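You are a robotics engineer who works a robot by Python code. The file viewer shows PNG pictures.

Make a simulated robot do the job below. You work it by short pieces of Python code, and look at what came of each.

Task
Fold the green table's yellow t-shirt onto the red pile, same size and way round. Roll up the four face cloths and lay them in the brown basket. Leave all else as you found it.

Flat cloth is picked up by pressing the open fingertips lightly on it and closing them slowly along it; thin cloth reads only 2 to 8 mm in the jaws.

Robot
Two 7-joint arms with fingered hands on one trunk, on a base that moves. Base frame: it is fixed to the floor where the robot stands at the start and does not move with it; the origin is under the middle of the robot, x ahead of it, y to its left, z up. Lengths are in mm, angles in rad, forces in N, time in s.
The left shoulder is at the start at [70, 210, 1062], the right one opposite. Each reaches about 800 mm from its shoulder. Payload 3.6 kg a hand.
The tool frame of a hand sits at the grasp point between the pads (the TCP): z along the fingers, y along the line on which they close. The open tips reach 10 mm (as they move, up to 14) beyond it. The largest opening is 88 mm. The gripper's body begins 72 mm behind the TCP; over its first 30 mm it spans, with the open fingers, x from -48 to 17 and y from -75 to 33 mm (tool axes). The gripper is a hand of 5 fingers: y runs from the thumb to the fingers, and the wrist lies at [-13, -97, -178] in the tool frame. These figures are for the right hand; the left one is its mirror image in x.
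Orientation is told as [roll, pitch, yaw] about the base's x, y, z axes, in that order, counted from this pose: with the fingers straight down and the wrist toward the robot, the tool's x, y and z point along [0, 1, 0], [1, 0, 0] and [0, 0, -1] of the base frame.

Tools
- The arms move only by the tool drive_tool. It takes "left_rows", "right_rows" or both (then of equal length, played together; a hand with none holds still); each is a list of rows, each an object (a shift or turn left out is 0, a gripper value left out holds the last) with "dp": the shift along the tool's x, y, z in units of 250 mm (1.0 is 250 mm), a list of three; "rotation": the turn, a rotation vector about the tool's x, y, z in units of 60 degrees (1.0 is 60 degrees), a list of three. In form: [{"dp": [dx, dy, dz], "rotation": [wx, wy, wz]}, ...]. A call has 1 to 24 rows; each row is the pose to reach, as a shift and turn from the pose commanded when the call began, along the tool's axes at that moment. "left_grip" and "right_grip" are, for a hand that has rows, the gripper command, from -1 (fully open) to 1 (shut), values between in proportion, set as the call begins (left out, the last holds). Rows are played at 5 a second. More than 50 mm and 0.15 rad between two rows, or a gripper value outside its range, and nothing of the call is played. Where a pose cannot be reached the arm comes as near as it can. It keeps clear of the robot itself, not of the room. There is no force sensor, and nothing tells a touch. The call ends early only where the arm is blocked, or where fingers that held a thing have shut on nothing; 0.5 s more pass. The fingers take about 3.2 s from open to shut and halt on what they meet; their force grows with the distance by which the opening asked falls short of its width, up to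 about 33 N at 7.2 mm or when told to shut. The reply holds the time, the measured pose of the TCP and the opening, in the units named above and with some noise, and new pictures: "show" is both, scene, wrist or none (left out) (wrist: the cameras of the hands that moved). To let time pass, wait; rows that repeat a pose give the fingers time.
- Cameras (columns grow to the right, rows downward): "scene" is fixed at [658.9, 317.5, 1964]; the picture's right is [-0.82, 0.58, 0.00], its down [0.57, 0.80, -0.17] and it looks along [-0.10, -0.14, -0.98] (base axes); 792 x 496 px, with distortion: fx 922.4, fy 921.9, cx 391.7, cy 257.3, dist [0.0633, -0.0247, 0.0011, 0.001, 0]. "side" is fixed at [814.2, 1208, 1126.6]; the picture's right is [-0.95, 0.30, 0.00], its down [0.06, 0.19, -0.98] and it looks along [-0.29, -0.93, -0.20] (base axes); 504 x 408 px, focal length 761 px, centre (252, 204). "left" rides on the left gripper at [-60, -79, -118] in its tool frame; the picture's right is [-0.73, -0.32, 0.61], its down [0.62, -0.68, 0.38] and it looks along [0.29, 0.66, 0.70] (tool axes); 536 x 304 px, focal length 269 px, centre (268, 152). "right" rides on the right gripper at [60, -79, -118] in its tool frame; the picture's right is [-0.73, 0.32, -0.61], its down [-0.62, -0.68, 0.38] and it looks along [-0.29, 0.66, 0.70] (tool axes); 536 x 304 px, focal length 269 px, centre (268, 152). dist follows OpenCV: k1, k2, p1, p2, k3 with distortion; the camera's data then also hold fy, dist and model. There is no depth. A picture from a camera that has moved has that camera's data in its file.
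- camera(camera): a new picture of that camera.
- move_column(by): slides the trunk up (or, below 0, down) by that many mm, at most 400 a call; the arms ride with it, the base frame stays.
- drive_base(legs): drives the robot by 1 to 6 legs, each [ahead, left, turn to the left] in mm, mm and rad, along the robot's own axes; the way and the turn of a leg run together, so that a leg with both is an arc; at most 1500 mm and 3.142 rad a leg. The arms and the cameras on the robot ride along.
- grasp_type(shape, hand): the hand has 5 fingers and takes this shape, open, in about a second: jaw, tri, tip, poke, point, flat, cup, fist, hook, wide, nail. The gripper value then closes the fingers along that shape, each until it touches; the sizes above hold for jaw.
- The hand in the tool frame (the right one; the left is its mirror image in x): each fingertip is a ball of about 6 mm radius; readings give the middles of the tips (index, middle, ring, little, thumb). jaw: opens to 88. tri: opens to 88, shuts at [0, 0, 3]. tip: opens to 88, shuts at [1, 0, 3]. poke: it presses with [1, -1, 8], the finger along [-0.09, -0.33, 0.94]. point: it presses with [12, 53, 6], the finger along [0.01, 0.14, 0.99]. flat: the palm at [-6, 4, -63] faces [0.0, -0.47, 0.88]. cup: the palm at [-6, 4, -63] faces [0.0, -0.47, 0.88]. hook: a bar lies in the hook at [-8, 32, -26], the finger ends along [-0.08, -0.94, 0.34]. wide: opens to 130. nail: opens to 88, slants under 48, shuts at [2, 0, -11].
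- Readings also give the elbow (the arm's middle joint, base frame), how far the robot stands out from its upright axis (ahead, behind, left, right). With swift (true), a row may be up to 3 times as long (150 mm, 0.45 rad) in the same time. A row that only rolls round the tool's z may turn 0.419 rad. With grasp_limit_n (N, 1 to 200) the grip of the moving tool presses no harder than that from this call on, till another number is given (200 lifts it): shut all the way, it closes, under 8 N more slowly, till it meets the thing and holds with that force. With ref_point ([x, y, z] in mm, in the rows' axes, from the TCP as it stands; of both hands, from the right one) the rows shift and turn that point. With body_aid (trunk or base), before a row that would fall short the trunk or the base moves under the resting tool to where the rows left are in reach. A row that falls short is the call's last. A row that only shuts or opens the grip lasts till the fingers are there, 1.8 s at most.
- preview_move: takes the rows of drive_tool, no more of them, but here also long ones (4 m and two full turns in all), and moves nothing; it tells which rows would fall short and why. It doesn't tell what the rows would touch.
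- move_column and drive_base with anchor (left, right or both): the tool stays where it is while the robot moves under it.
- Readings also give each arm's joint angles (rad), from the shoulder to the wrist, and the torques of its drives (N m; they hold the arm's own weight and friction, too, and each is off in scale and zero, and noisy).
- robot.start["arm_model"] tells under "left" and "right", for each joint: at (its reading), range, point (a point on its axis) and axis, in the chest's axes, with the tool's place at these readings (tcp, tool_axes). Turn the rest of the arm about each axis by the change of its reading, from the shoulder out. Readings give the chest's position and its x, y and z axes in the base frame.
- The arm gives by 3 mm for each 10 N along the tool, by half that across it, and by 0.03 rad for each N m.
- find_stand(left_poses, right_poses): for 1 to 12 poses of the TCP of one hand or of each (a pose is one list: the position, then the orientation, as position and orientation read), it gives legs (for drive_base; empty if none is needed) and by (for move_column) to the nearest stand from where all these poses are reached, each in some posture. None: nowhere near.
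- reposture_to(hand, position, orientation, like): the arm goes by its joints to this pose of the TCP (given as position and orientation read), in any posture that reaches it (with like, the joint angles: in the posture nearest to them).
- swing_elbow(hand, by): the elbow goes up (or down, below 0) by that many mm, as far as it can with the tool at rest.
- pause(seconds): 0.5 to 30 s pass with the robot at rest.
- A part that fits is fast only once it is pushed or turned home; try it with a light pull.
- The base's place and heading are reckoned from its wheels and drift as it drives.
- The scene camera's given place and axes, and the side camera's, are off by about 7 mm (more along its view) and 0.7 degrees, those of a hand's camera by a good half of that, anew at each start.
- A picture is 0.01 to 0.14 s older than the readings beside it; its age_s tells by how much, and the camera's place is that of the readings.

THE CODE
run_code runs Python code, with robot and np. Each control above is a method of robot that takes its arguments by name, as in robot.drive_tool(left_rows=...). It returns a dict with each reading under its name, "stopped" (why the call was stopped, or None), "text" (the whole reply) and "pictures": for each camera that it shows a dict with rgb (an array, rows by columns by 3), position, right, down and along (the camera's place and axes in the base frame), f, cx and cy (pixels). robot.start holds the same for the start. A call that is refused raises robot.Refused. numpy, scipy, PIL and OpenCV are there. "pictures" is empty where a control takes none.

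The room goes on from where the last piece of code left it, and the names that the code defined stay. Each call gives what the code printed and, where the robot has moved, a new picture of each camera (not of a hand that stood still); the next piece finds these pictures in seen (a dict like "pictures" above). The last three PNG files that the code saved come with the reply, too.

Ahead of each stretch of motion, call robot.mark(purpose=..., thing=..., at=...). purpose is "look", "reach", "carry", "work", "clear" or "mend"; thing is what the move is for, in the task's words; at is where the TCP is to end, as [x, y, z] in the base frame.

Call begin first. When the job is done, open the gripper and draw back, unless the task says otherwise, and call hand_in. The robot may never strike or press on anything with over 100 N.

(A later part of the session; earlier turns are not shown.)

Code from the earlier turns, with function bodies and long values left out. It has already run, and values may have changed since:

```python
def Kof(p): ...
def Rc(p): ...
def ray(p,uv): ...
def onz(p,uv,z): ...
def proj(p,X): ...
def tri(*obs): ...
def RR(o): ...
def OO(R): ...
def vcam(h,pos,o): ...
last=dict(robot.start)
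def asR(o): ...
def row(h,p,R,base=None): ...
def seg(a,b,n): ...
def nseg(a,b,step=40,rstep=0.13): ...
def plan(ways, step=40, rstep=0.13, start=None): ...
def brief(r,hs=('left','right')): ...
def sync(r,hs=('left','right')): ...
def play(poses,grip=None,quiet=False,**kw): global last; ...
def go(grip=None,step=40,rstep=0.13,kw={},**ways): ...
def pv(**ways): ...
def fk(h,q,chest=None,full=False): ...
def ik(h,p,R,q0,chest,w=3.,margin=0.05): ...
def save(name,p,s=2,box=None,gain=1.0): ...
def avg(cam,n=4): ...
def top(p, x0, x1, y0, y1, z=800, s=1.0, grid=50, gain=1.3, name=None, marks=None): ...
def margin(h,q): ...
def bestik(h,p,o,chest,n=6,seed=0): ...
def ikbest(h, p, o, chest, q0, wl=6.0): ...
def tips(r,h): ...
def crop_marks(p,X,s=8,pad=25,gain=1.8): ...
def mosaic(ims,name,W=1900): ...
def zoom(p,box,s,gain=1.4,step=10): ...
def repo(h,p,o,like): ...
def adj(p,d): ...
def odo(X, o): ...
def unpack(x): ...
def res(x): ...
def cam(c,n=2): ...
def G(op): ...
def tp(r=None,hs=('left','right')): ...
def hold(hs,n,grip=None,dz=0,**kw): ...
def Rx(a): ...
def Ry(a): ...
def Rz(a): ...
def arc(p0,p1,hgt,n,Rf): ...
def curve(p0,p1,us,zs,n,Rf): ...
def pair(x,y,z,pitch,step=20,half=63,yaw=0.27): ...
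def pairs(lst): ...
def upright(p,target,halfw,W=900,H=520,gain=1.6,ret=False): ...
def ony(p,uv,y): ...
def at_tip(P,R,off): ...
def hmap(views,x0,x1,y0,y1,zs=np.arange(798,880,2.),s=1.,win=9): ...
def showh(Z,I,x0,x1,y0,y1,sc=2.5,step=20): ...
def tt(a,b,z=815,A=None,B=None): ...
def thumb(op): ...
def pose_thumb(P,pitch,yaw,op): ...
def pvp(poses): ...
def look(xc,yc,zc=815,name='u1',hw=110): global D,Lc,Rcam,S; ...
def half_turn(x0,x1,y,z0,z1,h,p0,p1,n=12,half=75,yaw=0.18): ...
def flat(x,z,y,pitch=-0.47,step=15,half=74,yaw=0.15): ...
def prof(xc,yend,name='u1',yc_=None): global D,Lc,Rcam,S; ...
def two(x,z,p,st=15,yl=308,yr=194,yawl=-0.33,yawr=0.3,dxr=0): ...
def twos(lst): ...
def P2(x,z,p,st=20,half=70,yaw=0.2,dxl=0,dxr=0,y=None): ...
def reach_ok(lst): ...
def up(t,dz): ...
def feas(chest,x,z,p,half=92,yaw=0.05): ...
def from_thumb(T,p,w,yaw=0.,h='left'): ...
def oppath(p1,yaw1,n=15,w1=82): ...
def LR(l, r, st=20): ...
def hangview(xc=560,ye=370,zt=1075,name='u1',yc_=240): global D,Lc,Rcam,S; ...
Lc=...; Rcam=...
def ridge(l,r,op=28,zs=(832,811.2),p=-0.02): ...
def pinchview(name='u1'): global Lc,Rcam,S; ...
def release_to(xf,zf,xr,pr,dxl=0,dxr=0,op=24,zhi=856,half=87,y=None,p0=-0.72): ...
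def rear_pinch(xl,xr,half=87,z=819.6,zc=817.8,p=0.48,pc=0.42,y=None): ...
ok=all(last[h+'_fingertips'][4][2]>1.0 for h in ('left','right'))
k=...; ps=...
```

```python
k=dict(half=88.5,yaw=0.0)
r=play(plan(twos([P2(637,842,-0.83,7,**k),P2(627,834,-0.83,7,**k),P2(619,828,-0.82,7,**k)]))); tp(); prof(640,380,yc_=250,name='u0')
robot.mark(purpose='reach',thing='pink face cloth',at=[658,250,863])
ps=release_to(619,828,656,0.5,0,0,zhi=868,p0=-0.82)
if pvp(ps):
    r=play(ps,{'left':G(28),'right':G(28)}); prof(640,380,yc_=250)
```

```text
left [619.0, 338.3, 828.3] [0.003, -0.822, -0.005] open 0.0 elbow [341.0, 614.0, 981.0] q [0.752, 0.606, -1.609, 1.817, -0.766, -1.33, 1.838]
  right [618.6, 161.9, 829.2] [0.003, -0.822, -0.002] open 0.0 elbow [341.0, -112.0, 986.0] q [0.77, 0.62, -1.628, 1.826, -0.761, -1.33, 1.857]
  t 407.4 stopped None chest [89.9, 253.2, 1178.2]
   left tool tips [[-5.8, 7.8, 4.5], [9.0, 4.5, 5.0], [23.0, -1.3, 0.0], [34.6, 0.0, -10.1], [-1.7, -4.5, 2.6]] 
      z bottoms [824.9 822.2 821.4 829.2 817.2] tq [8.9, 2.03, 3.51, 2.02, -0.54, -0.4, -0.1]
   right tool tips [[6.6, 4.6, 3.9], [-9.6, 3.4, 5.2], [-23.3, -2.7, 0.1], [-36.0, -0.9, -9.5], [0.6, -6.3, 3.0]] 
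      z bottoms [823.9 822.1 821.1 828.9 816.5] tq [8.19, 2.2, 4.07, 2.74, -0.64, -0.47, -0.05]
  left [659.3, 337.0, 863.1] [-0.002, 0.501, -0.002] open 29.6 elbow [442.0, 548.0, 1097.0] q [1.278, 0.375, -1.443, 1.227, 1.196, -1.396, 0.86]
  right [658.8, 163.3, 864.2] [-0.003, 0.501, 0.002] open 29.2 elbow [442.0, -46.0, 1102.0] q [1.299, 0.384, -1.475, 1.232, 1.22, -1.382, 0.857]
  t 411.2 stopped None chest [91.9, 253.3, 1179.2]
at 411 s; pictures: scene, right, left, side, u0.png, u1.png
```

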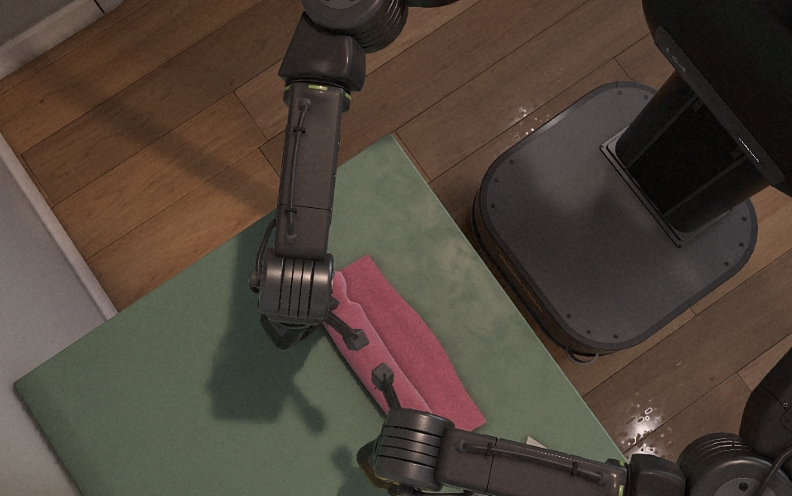

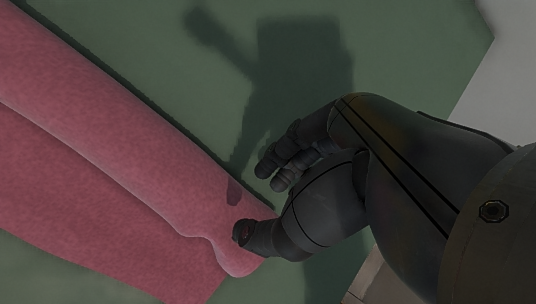

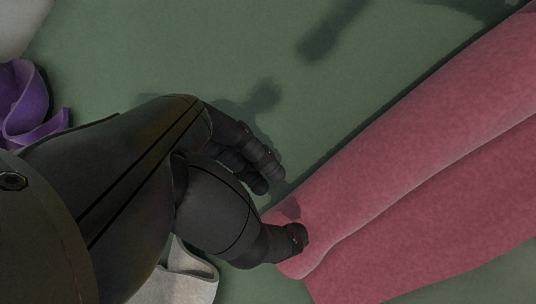

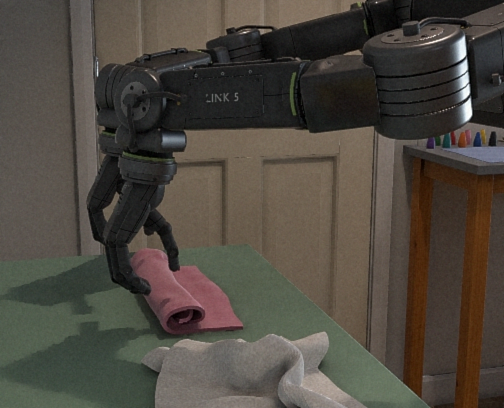

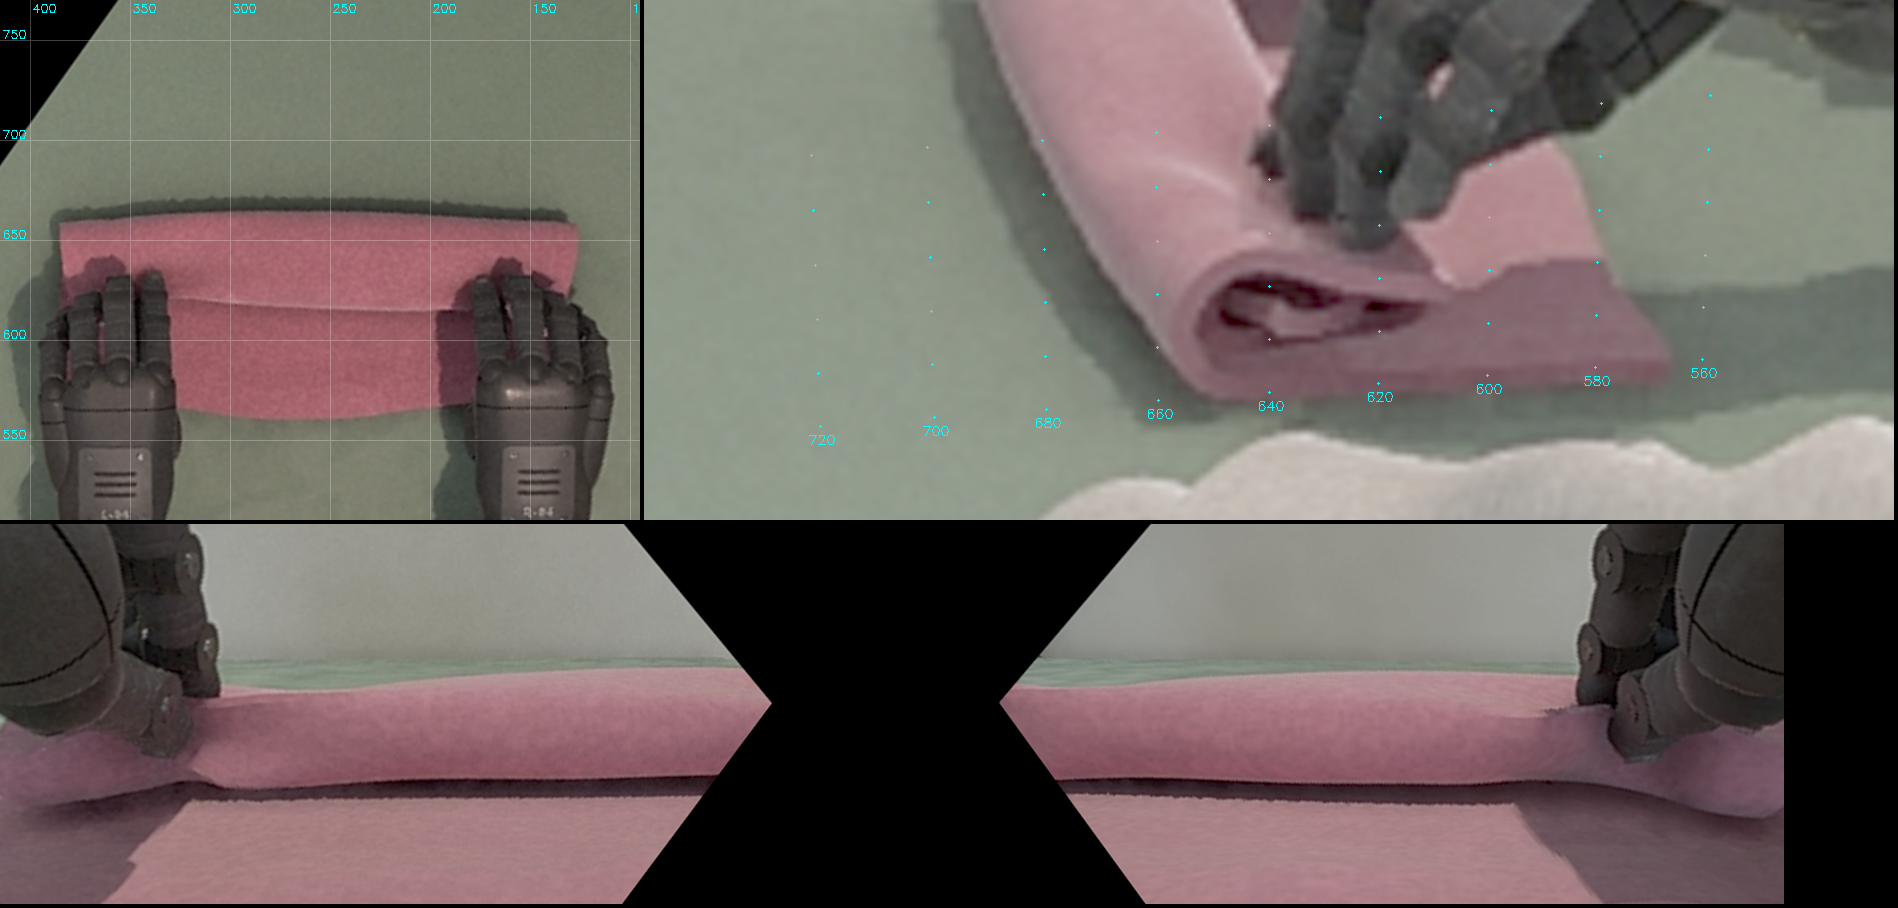

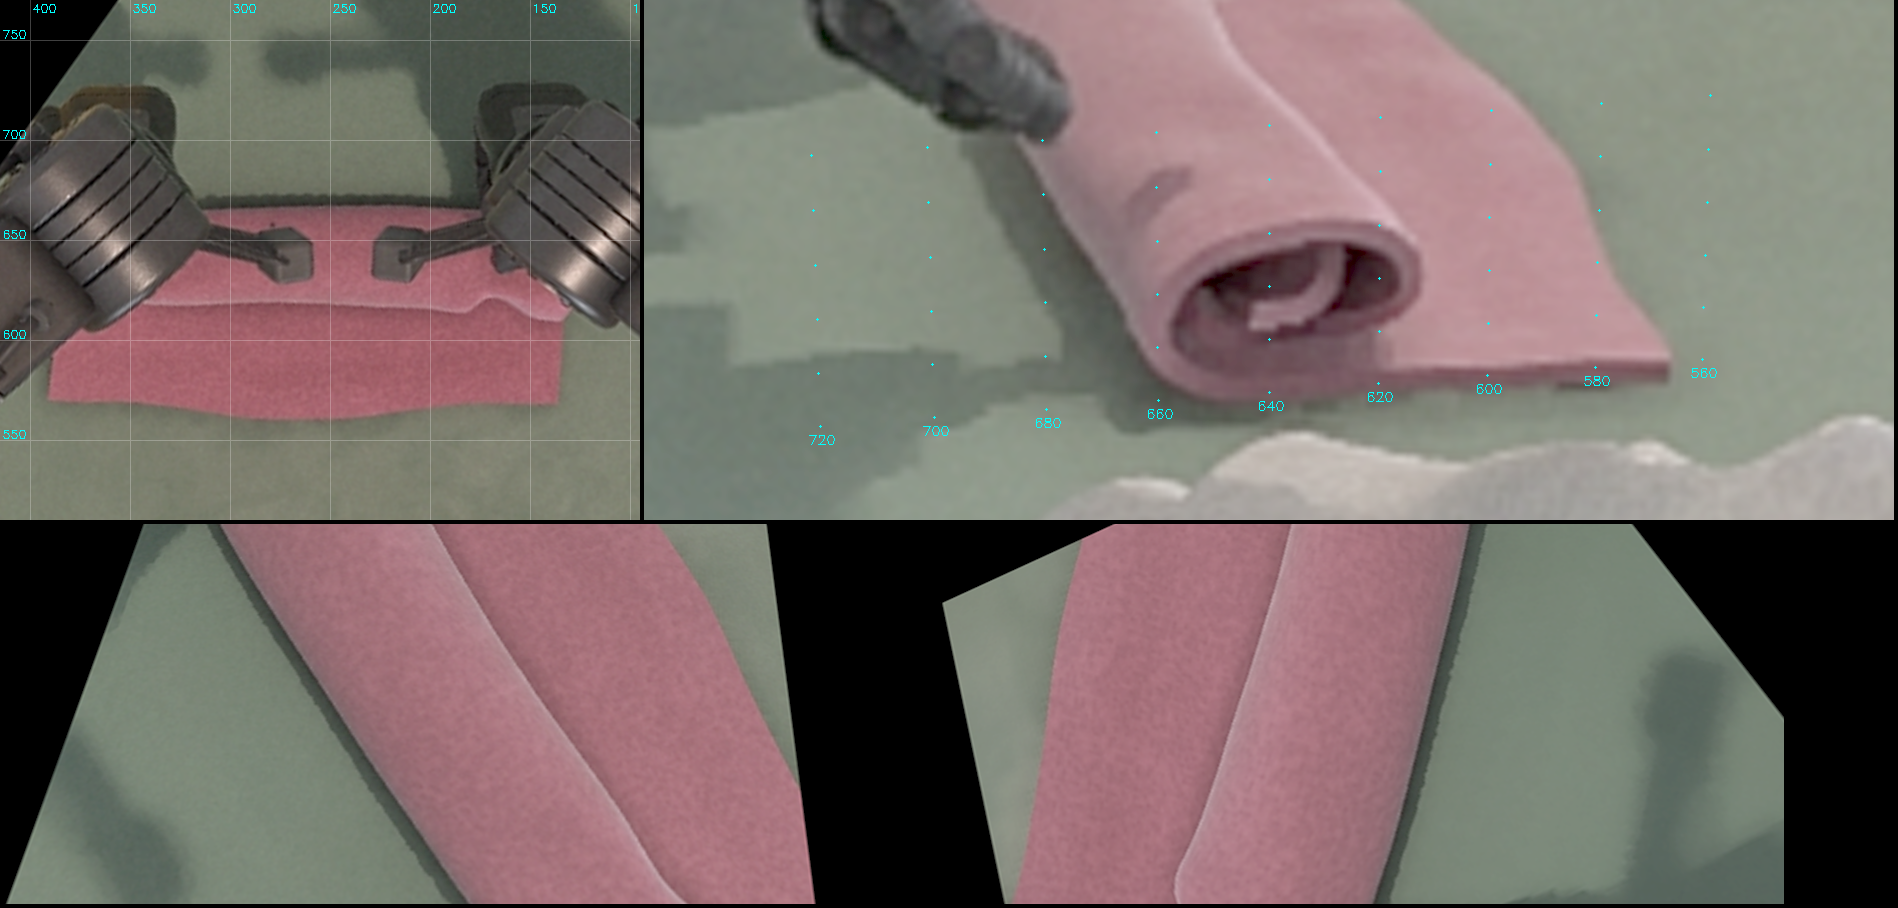

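```python
robot.mark(purpose='reach',thing='pink face cloth',at=[655,250,819])
r=rear_pinch(654,655,z=820.3,zc=819,p=0.5,pc=0.45)
ok=all(last[h+'_fingertips'][4][2]>1.0 for h in ('left','right')); print(ok)
prof(640,380,yc_=250,name='u0')
if ok:
    robot.mark(purpose='work',thing='pink face cloth',at=[580,250,829])
    k=dict(half=88.5,yaw=0.0)
    ps=plan(twos([P2(656,830,0.17,11,**k),P2(648,845,-0.25,12,**k),P2(632,855,-0.68,12,**k),P2(612,854,-0.85,10,**k)]),rstep=0.14)
    if pvp(ps):
        r=play(ps); tp(); prof(620,380,yc_=250)
```

```text
left [654.2, 336.5, 819.6] [0.0, 0.452, 0.0] open 0.0 elbow [444.0, 549.0, 1104.0] q [1.325, 0.379, -1.684, 1.239, 1.251, -1.187, 0.948]
  right [654.4, 164.3, 820.8] [0.0, 0.45, 0.002] open 0.0 elbow [441.0, -48.0, 1100.0] q [1.306, 0.389, -1.648, 1.244, 1.227, -1.204, 0.93]
  t 414.6 stopped None chest [91.2, 253.1, 1179.4]
   left tool tips [[-5.1, 0.2, 2.1], [9.5, 2.5, 4.2], [23.5, -1.3, 0.2], [35.5, -0.3, -9.9], [-1.3, -19.0, 4.1]] 
      z bottoms [811.6 808.7 814.  822.6 818.2] tq [14.45, 2.02, 3.57, -0.37, -0.33, -0.33, -0.11]
   right tool tips [[5.4, 4.7, 4.2], [-9.7, 5.3, 4.8], [-23.4, -0.8, 1.0], [-34.6, -0.3, -10.5], [-0.9, -12.2, 2.1]] 
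      z bottoms [809.  808.2 814.2 824.4 818.2] tq [13.57, 1.79, 4.51, 0.31, -0.54, -0.18, -0.08]
True
  left [612.1, 337.7, 853.5] [-0.003, -0.843, 0.0] open 0.0 elbow [352.0, 620.0, 998.0] q [0.829, 0.63, -1.677, 1.906, -0.733, -1.403, 1.836]
  right [611.6, 162.2, 854.7] [-0.003, -0.85, 0.002] open 0.0 elbow [351.0, -118.0, 1002.0] q [0.846, 0.641, -1.7, 1.911, -0.735, -1.41, 1.848]
  t 417.9 stopped None chest [90.2, 253.2, 1179.1]
   left tool tips [[-5.4, 4.3, 3.6], [9.5, 5.3, 6.1], [23.5, -1.3, 0.2], [35.5, -0.3, -9.9], [-1.7, -8.9, 2.4]] 
      z bottoms [848.3 847.4 846.3 853.8 839.3] tq [9.9, 2.75, 3.91, 1.62, -0.7, -0.66, -0.08]
   right tool tips [[6.1, 5.1, 4.5], [-8.1, 7.7, 6.1], [-23.4, -0.8, 1.0], [-34.6, -0.3, -10.5], [-0.9, -7.3, 2.3]] 
      z bottoms [849.5 850.5 847.5 855.5 841.7] tq [9.08, 2.28, 4.97, 1.97, -0.74, -0.67, -0.02]
at 418 s; pictures: scene, right, left, side, u0.png, u1.png
```

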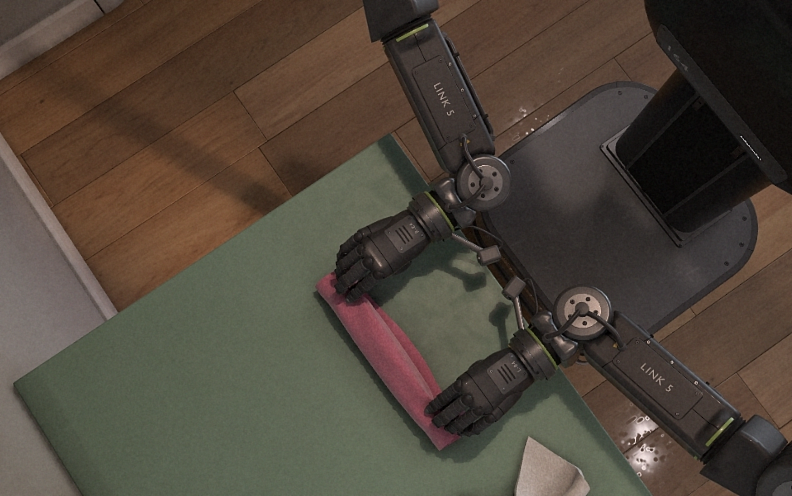

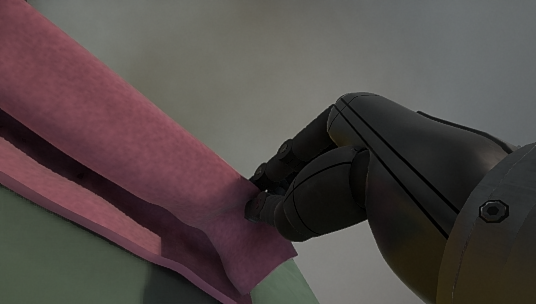

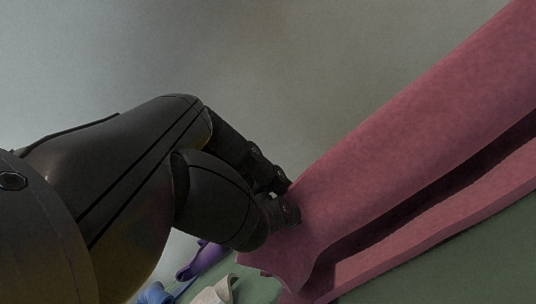

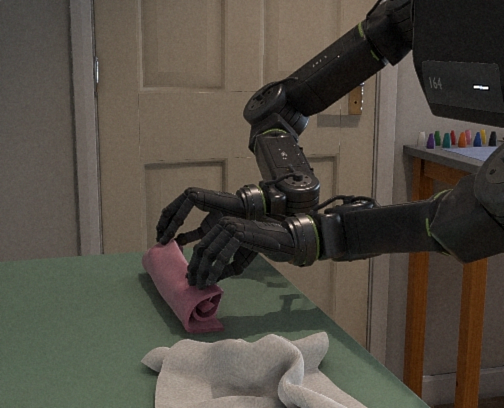

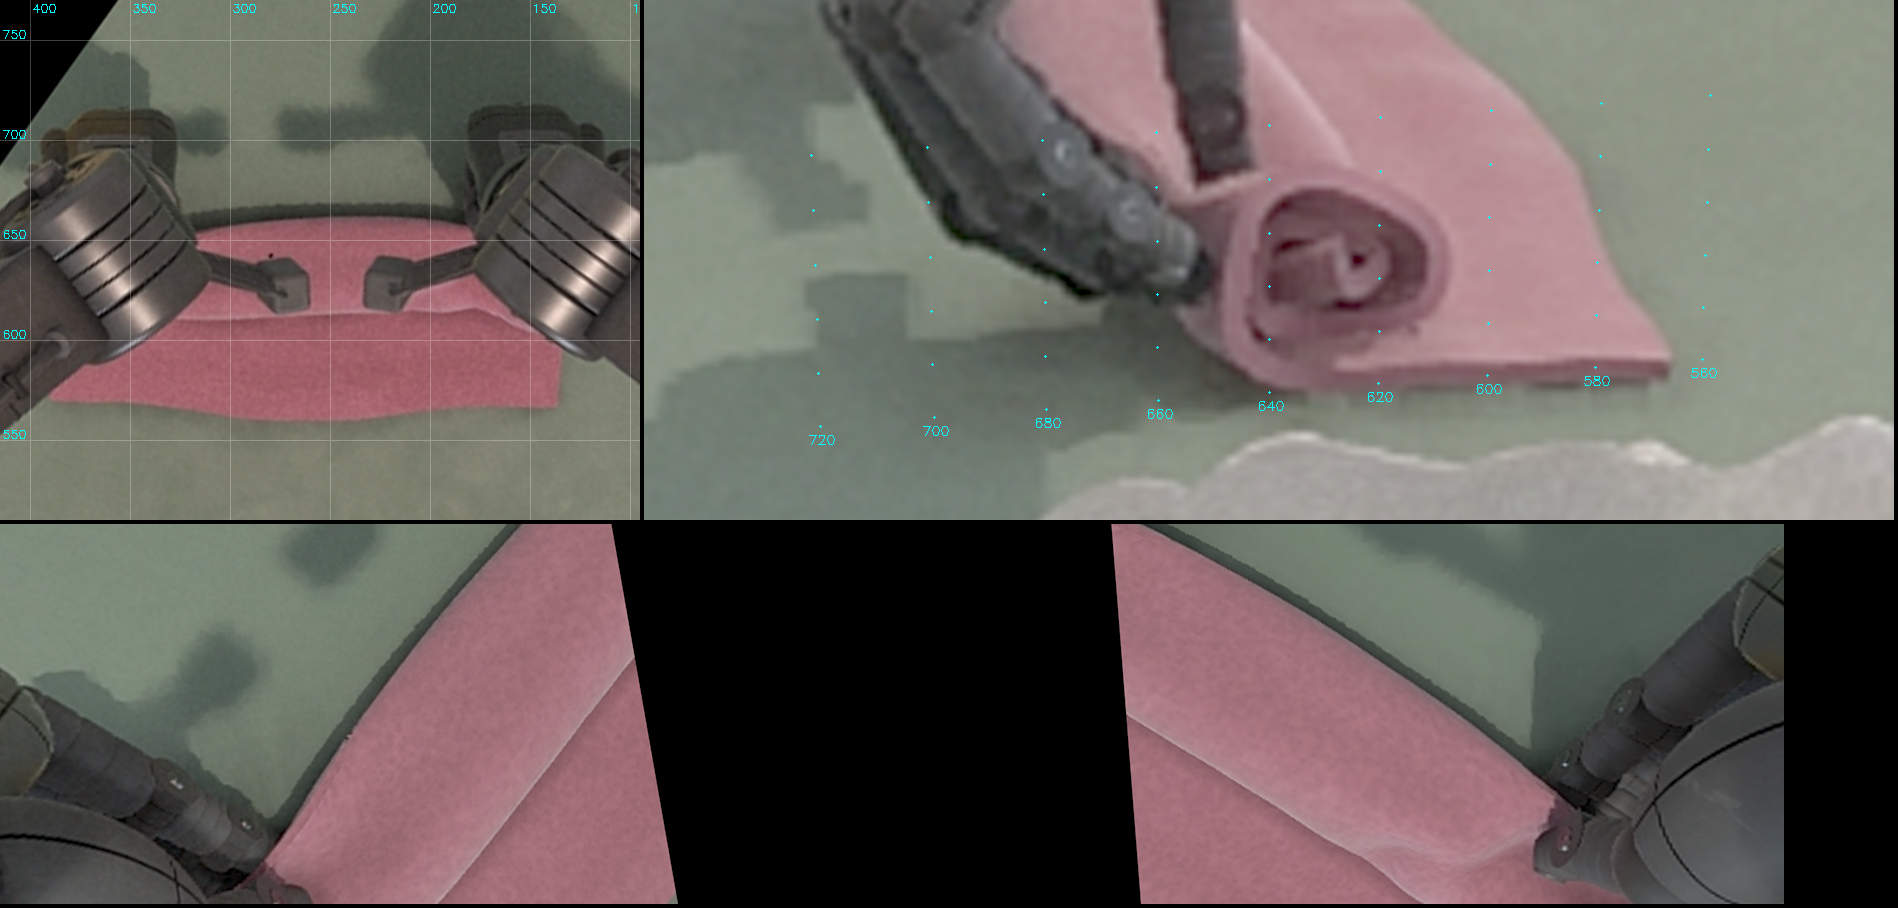

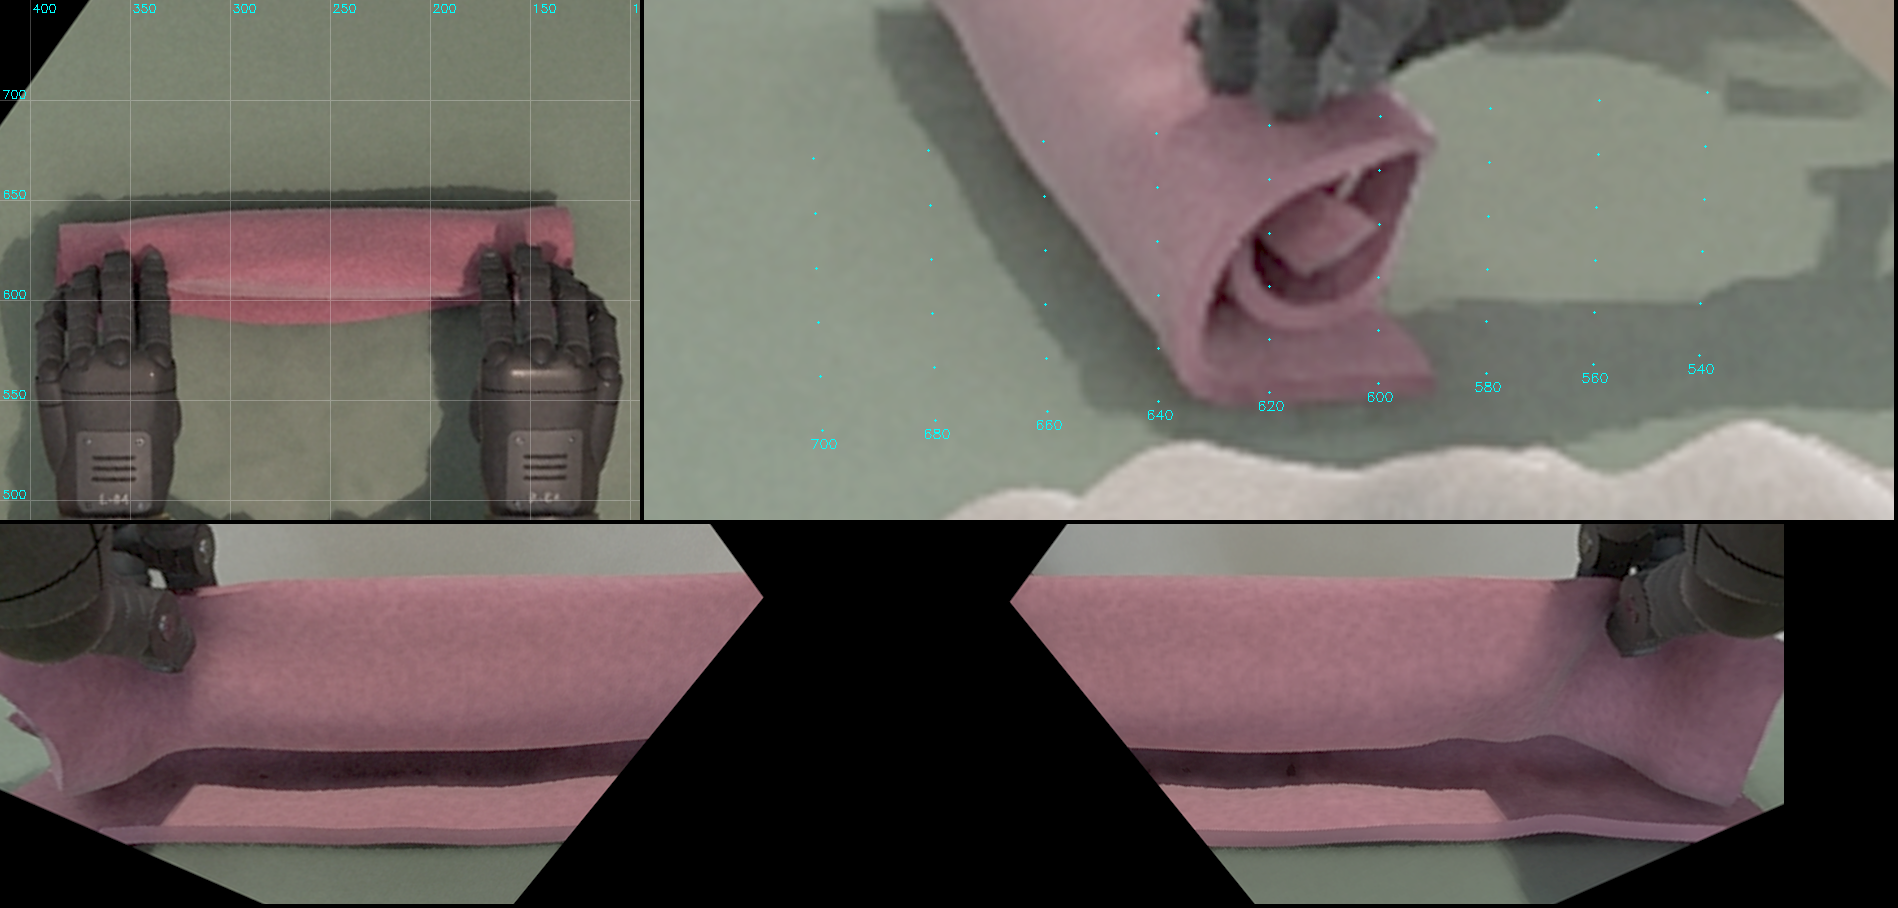

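```python
r=play(plan(twos([P2(610,843,-0.85,6,**k),P2(599,834,-0.85,6,**k),P2(589,828,-0.85,6,**k)]))); tp(); prof(610,380,yc_=250)
```

```text
left [588.7, 337.8, 829.2] [-0.002, -0.848, -0.002] open 0.0 elbow [307.0, 619.0, 958.0] q [0.583, 0.625, -1.487, 1.887, -0.899, -1.319, 1.77]
  right [589.0, 162.0, 829.7] [-0.003, -0.852, 0.002] open 0.0 elbow [308.0, -117.0, 963.0] q [0.604, 0.639, -1.51, 1.888, -0.895, -1.326, 1.785]
  t 419.8 stopped None chest [89.2, 253.2, 1178.6]
   left tool tips [[-5.4, 4.3, 3.6], [9.5, 5.3, 6.1], [23.5, -1.3, 0.2], [35.5, -0.3, -9.9], [-1.7, -8.9, 2.4]] 
      z bottoms [824.1 823.1 822.1 829.5 814.9] tq [6.46, 3.58, 2.94, 1.38, 0.0, -0.51, -0.18]
   right tool tips [[6.1, 5.1, 4.5], [-10.7, 7.1, 5.8], [-23.4, -0.8, 1.0], [-34.6, -0.3, -10.5], [-0.9, -7.3, 2.3]] 
      z bottoms [824.6 825.2 822.5 830.5 816.7] tq [6.7, 3.62, 4.09, 2.18, -0.25, -0.7, -0.08]
at 420 s; pictures: scene, right, left, side, u1.png
```

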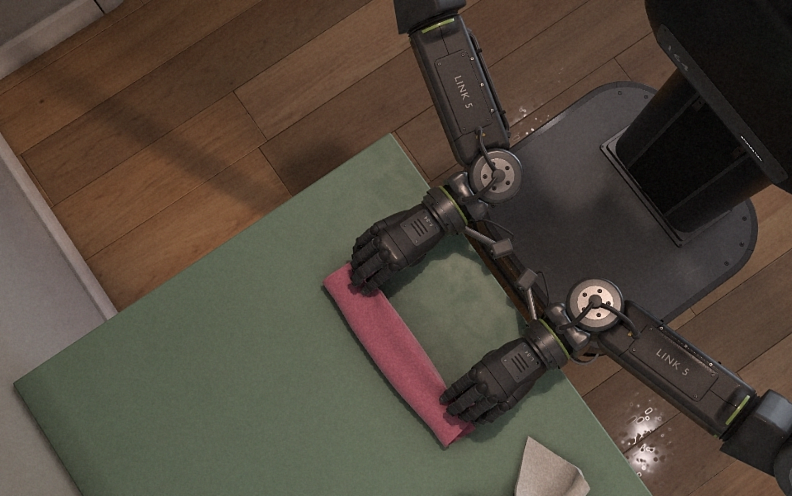

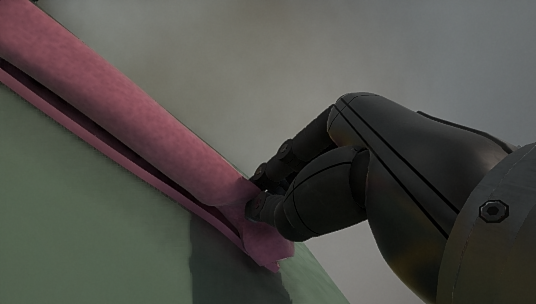

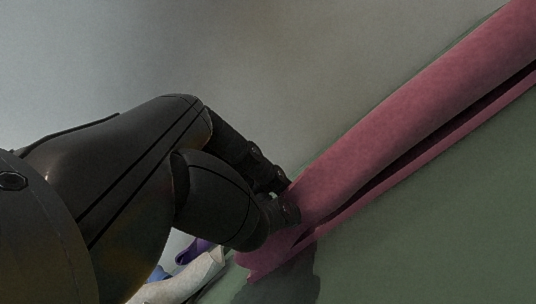

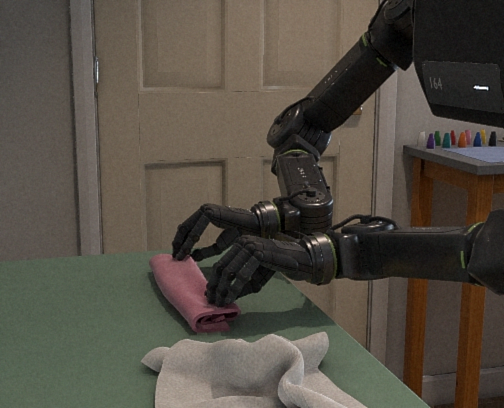

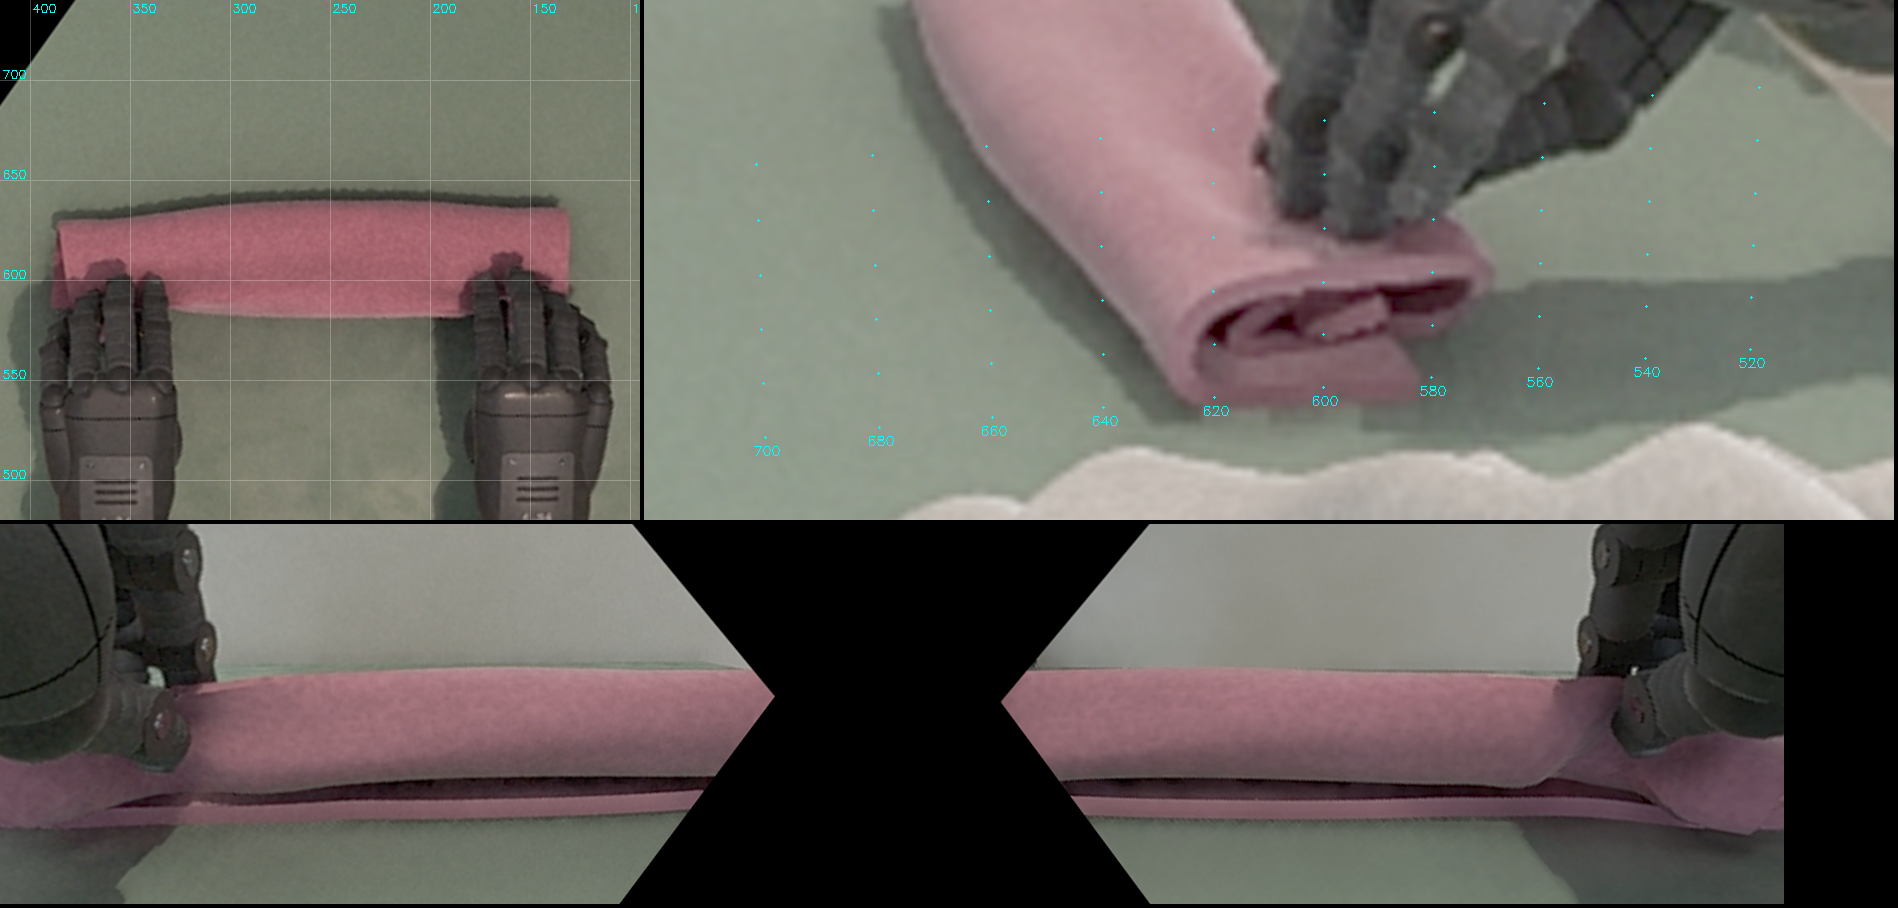

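```python
robot.mark(purpose='clear',thing='pink face cloth',at=[615,245,875])
k=dict(half=88.5,yaw=0.0)
def finish_path(xf,zf,xm,ym,xo=655,yawl=-0.1):
    W=twos([P2(xf+3,zf+7,-0.85,2.6,**k),P2(xf-9,zf+14,-0.82,7,**k),P2(xf-2,872,-0.62,16,**k)])
    W['left']+=[((xo,ym+55,882),Ry(-0.18)@RR((0,0,-0.15)),25),((xm,ym,876),Ry(0.22)@RR((0,0,yawl)),25)]
    W['right']+=[((xo-20,ym-140,900),RR((0,-0.3,0.55)),30),((620,ym-225,925),RR((0,-0.3,1.1)),30)]
    return plan(W,rstep=0.14)
for xo in (645,665,690):
    ps=finish_path(589,828,618,248,xo)
    if pvp(ps):
        print(xo); r=play(ps,{'left':G(66),'right':G(50)}); prof(610,380,yc_=250)
        mosaic([top(Lc,530,690,100,400,818,3,gain=1.8),upright(Rcam,(612,125,820),70,900,560,gain=2)],'u2'); break
```

```text
645
  left [617.7, 247.2, 875.7] [-0.021, 0.22, -0.103] open 65.9 elbow [437.0, 536.0, 1069.0] q [1.182, 0.332, -1.4, 1.597, 0.824, -1.415, 1.154]
  right [620.1, 22.4, 926.1] [-0.002, -0.3, 1.101] open 52.3 elbow [296.0, -224.0, 1113.0] q [1.072, 1.138, -1.26, 1.658, 2.098, -0.738, -0.981]
  t 423.7 stopped None chest [90.9, 251.7, 1178.2]
at 424 s; pictures: scene, right, left, side, u1.png, u2.png
```

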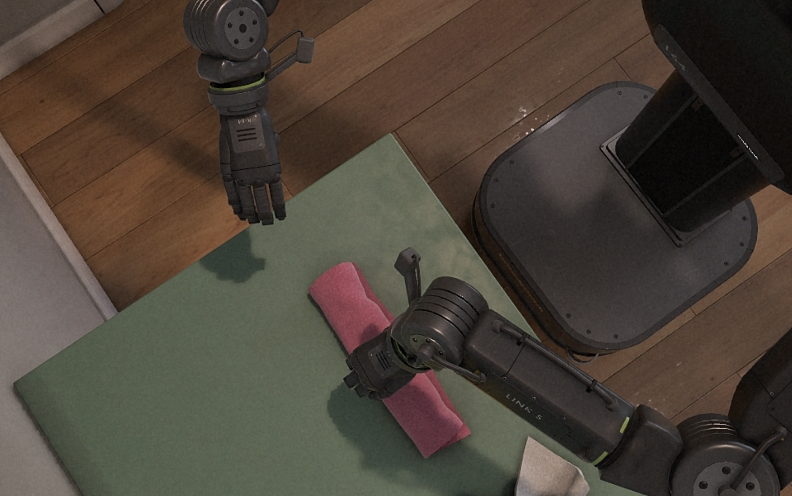

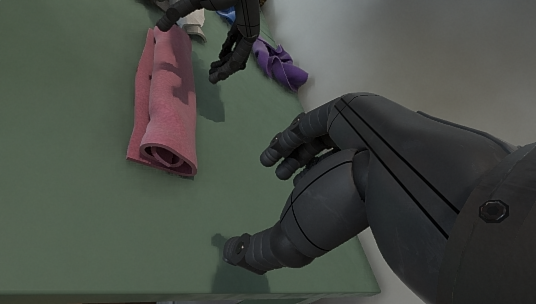

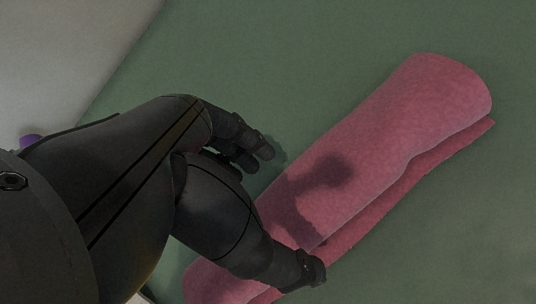

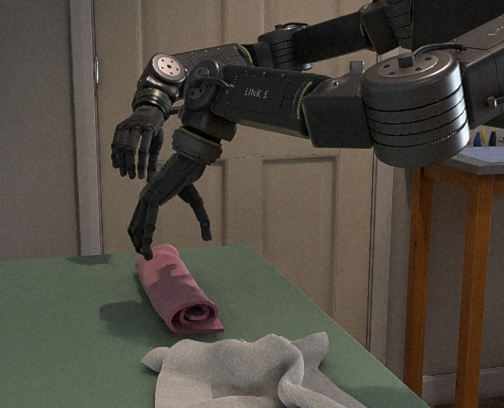

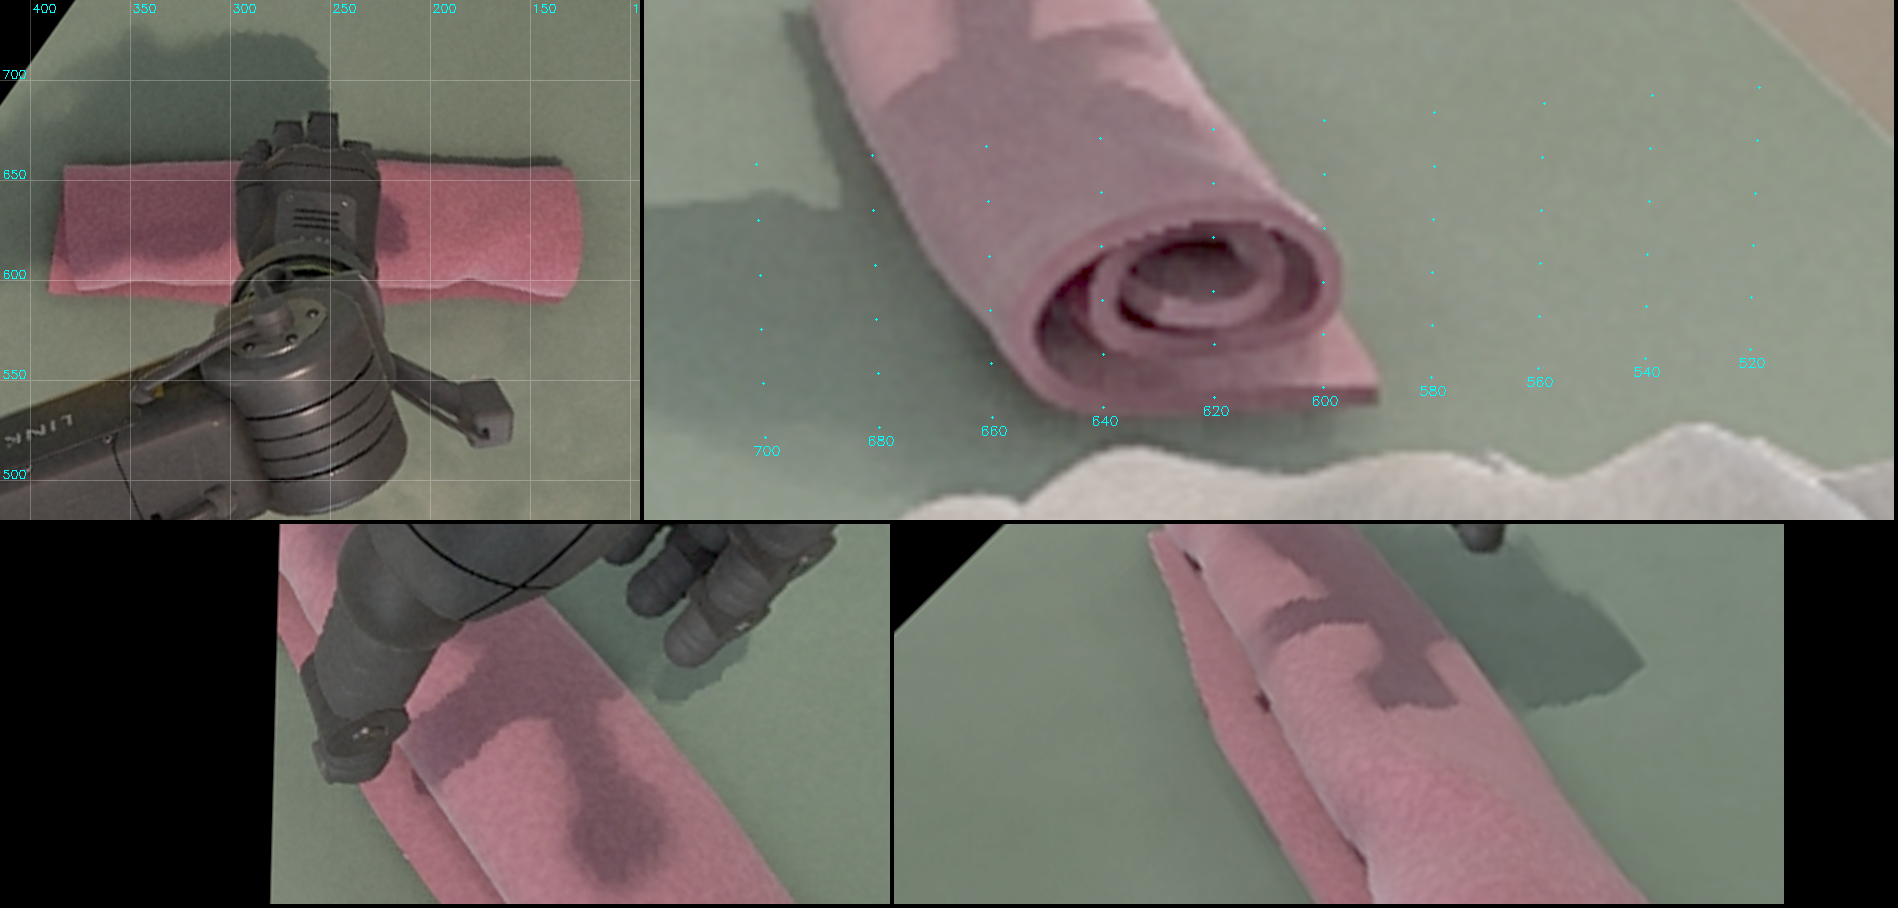

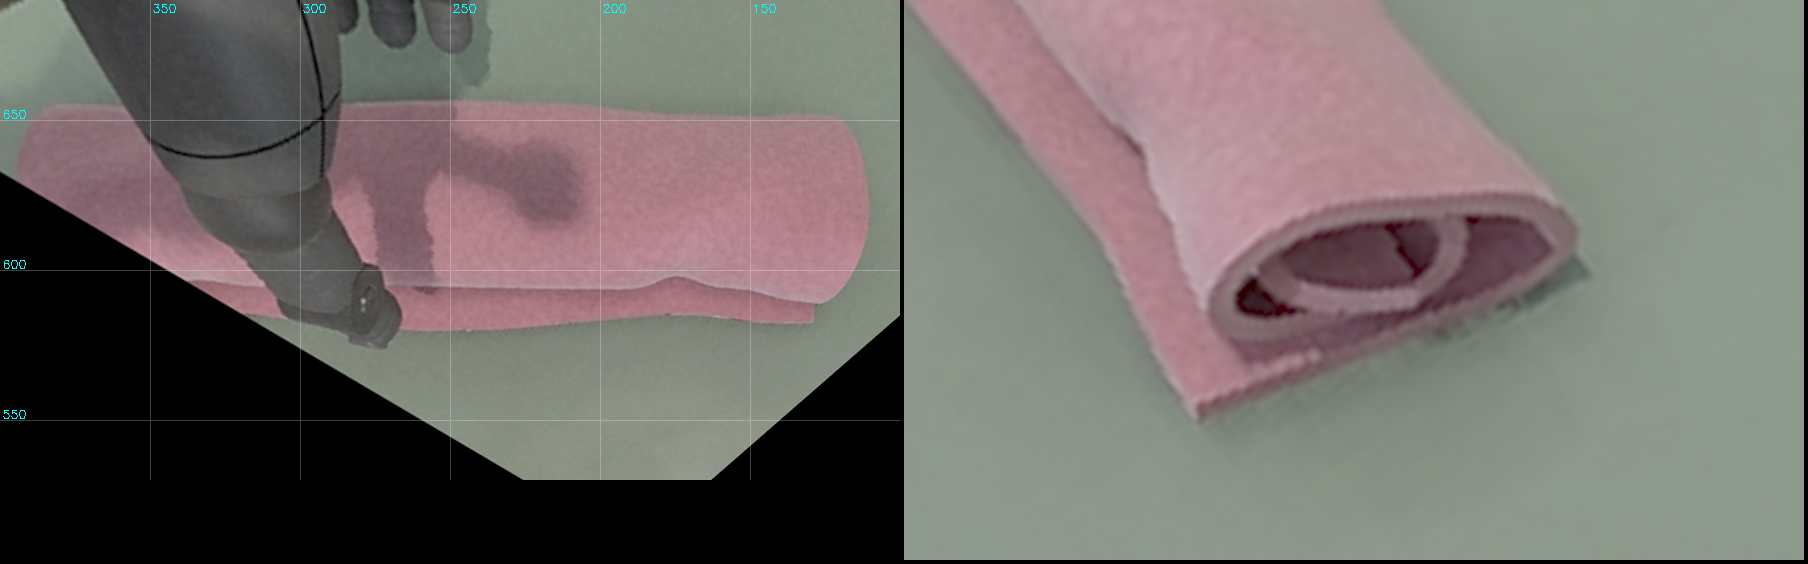

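```python
robot.mark(purpose='reach',thing='pink face cloth',at=[624,248,818])
def Ml(x,y,z,p,yaw,st=20): return ((x,y,z),Rz(yaw)@Ry(p)@RR((0,0,0)),st)
ps=plan({'left':[Ml(624,248,850,0.15,-0.06,12),Ml(624,248,818.5,0.15,-0.05,9)]})
up=plan({'left':[Ml(624,248,818.5,0.15,-0.05,40),Ml(624,248,860,0.15,-0.1,20),Ml(630,255,965,0,-1.57,40)]})
print(pvp(up))
if pvp(ps):
    r=play(ps,{'left':G(80)},quiet=True); tp(hs=['left'])
    r=play(plan({'left':[Ml(624,248,817,0.2,-0.05,0.2)]}),{'left':G(32)}); tp(hs=['left'])
    prof(625,380,yc_=250)
```

```text
True
   left tool tips [[-4.8, 45.9, 2.7], [9.1, 45.6, 2.9], [22.8, 46.0, 0.7], [35.5, 44.7, -14.6], [0.5, -47.7, 1.4]] 
      z bottoms [803.1 802.9 805.1 820.4 818.5] tq [13.85, -0.2, 5.22, 0.71, -0.41, 0.15, -0.06]
  left [623.6, 246.8, 817.4] [-0.002, 0.201, -0.047] open 17.2 elbow [442.0, 523.0, 1077.0] q [1.234, 0.291, -1.646, 1.482, 0.819, -1.23, 1.309]
  t 427.9 stopped None chest [90.9, 251.8, 1179.4]
   left tool tips [[-5.5, 11.9, 2.9], [9.0, 14.2, 2.5], [23.2, 8.9, 1.2], [35.8, 10.5, -10.3], [-1.1, -13.7, 2.4]] 
      z bottoms [806.2 806.1 808.4 819.3 811.8] tq [13.12, -0.25, 4.51, 0.84, -0.17, 0.05, -0.04]
at 428 s; pictures: scene, left, side, u1.png
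```

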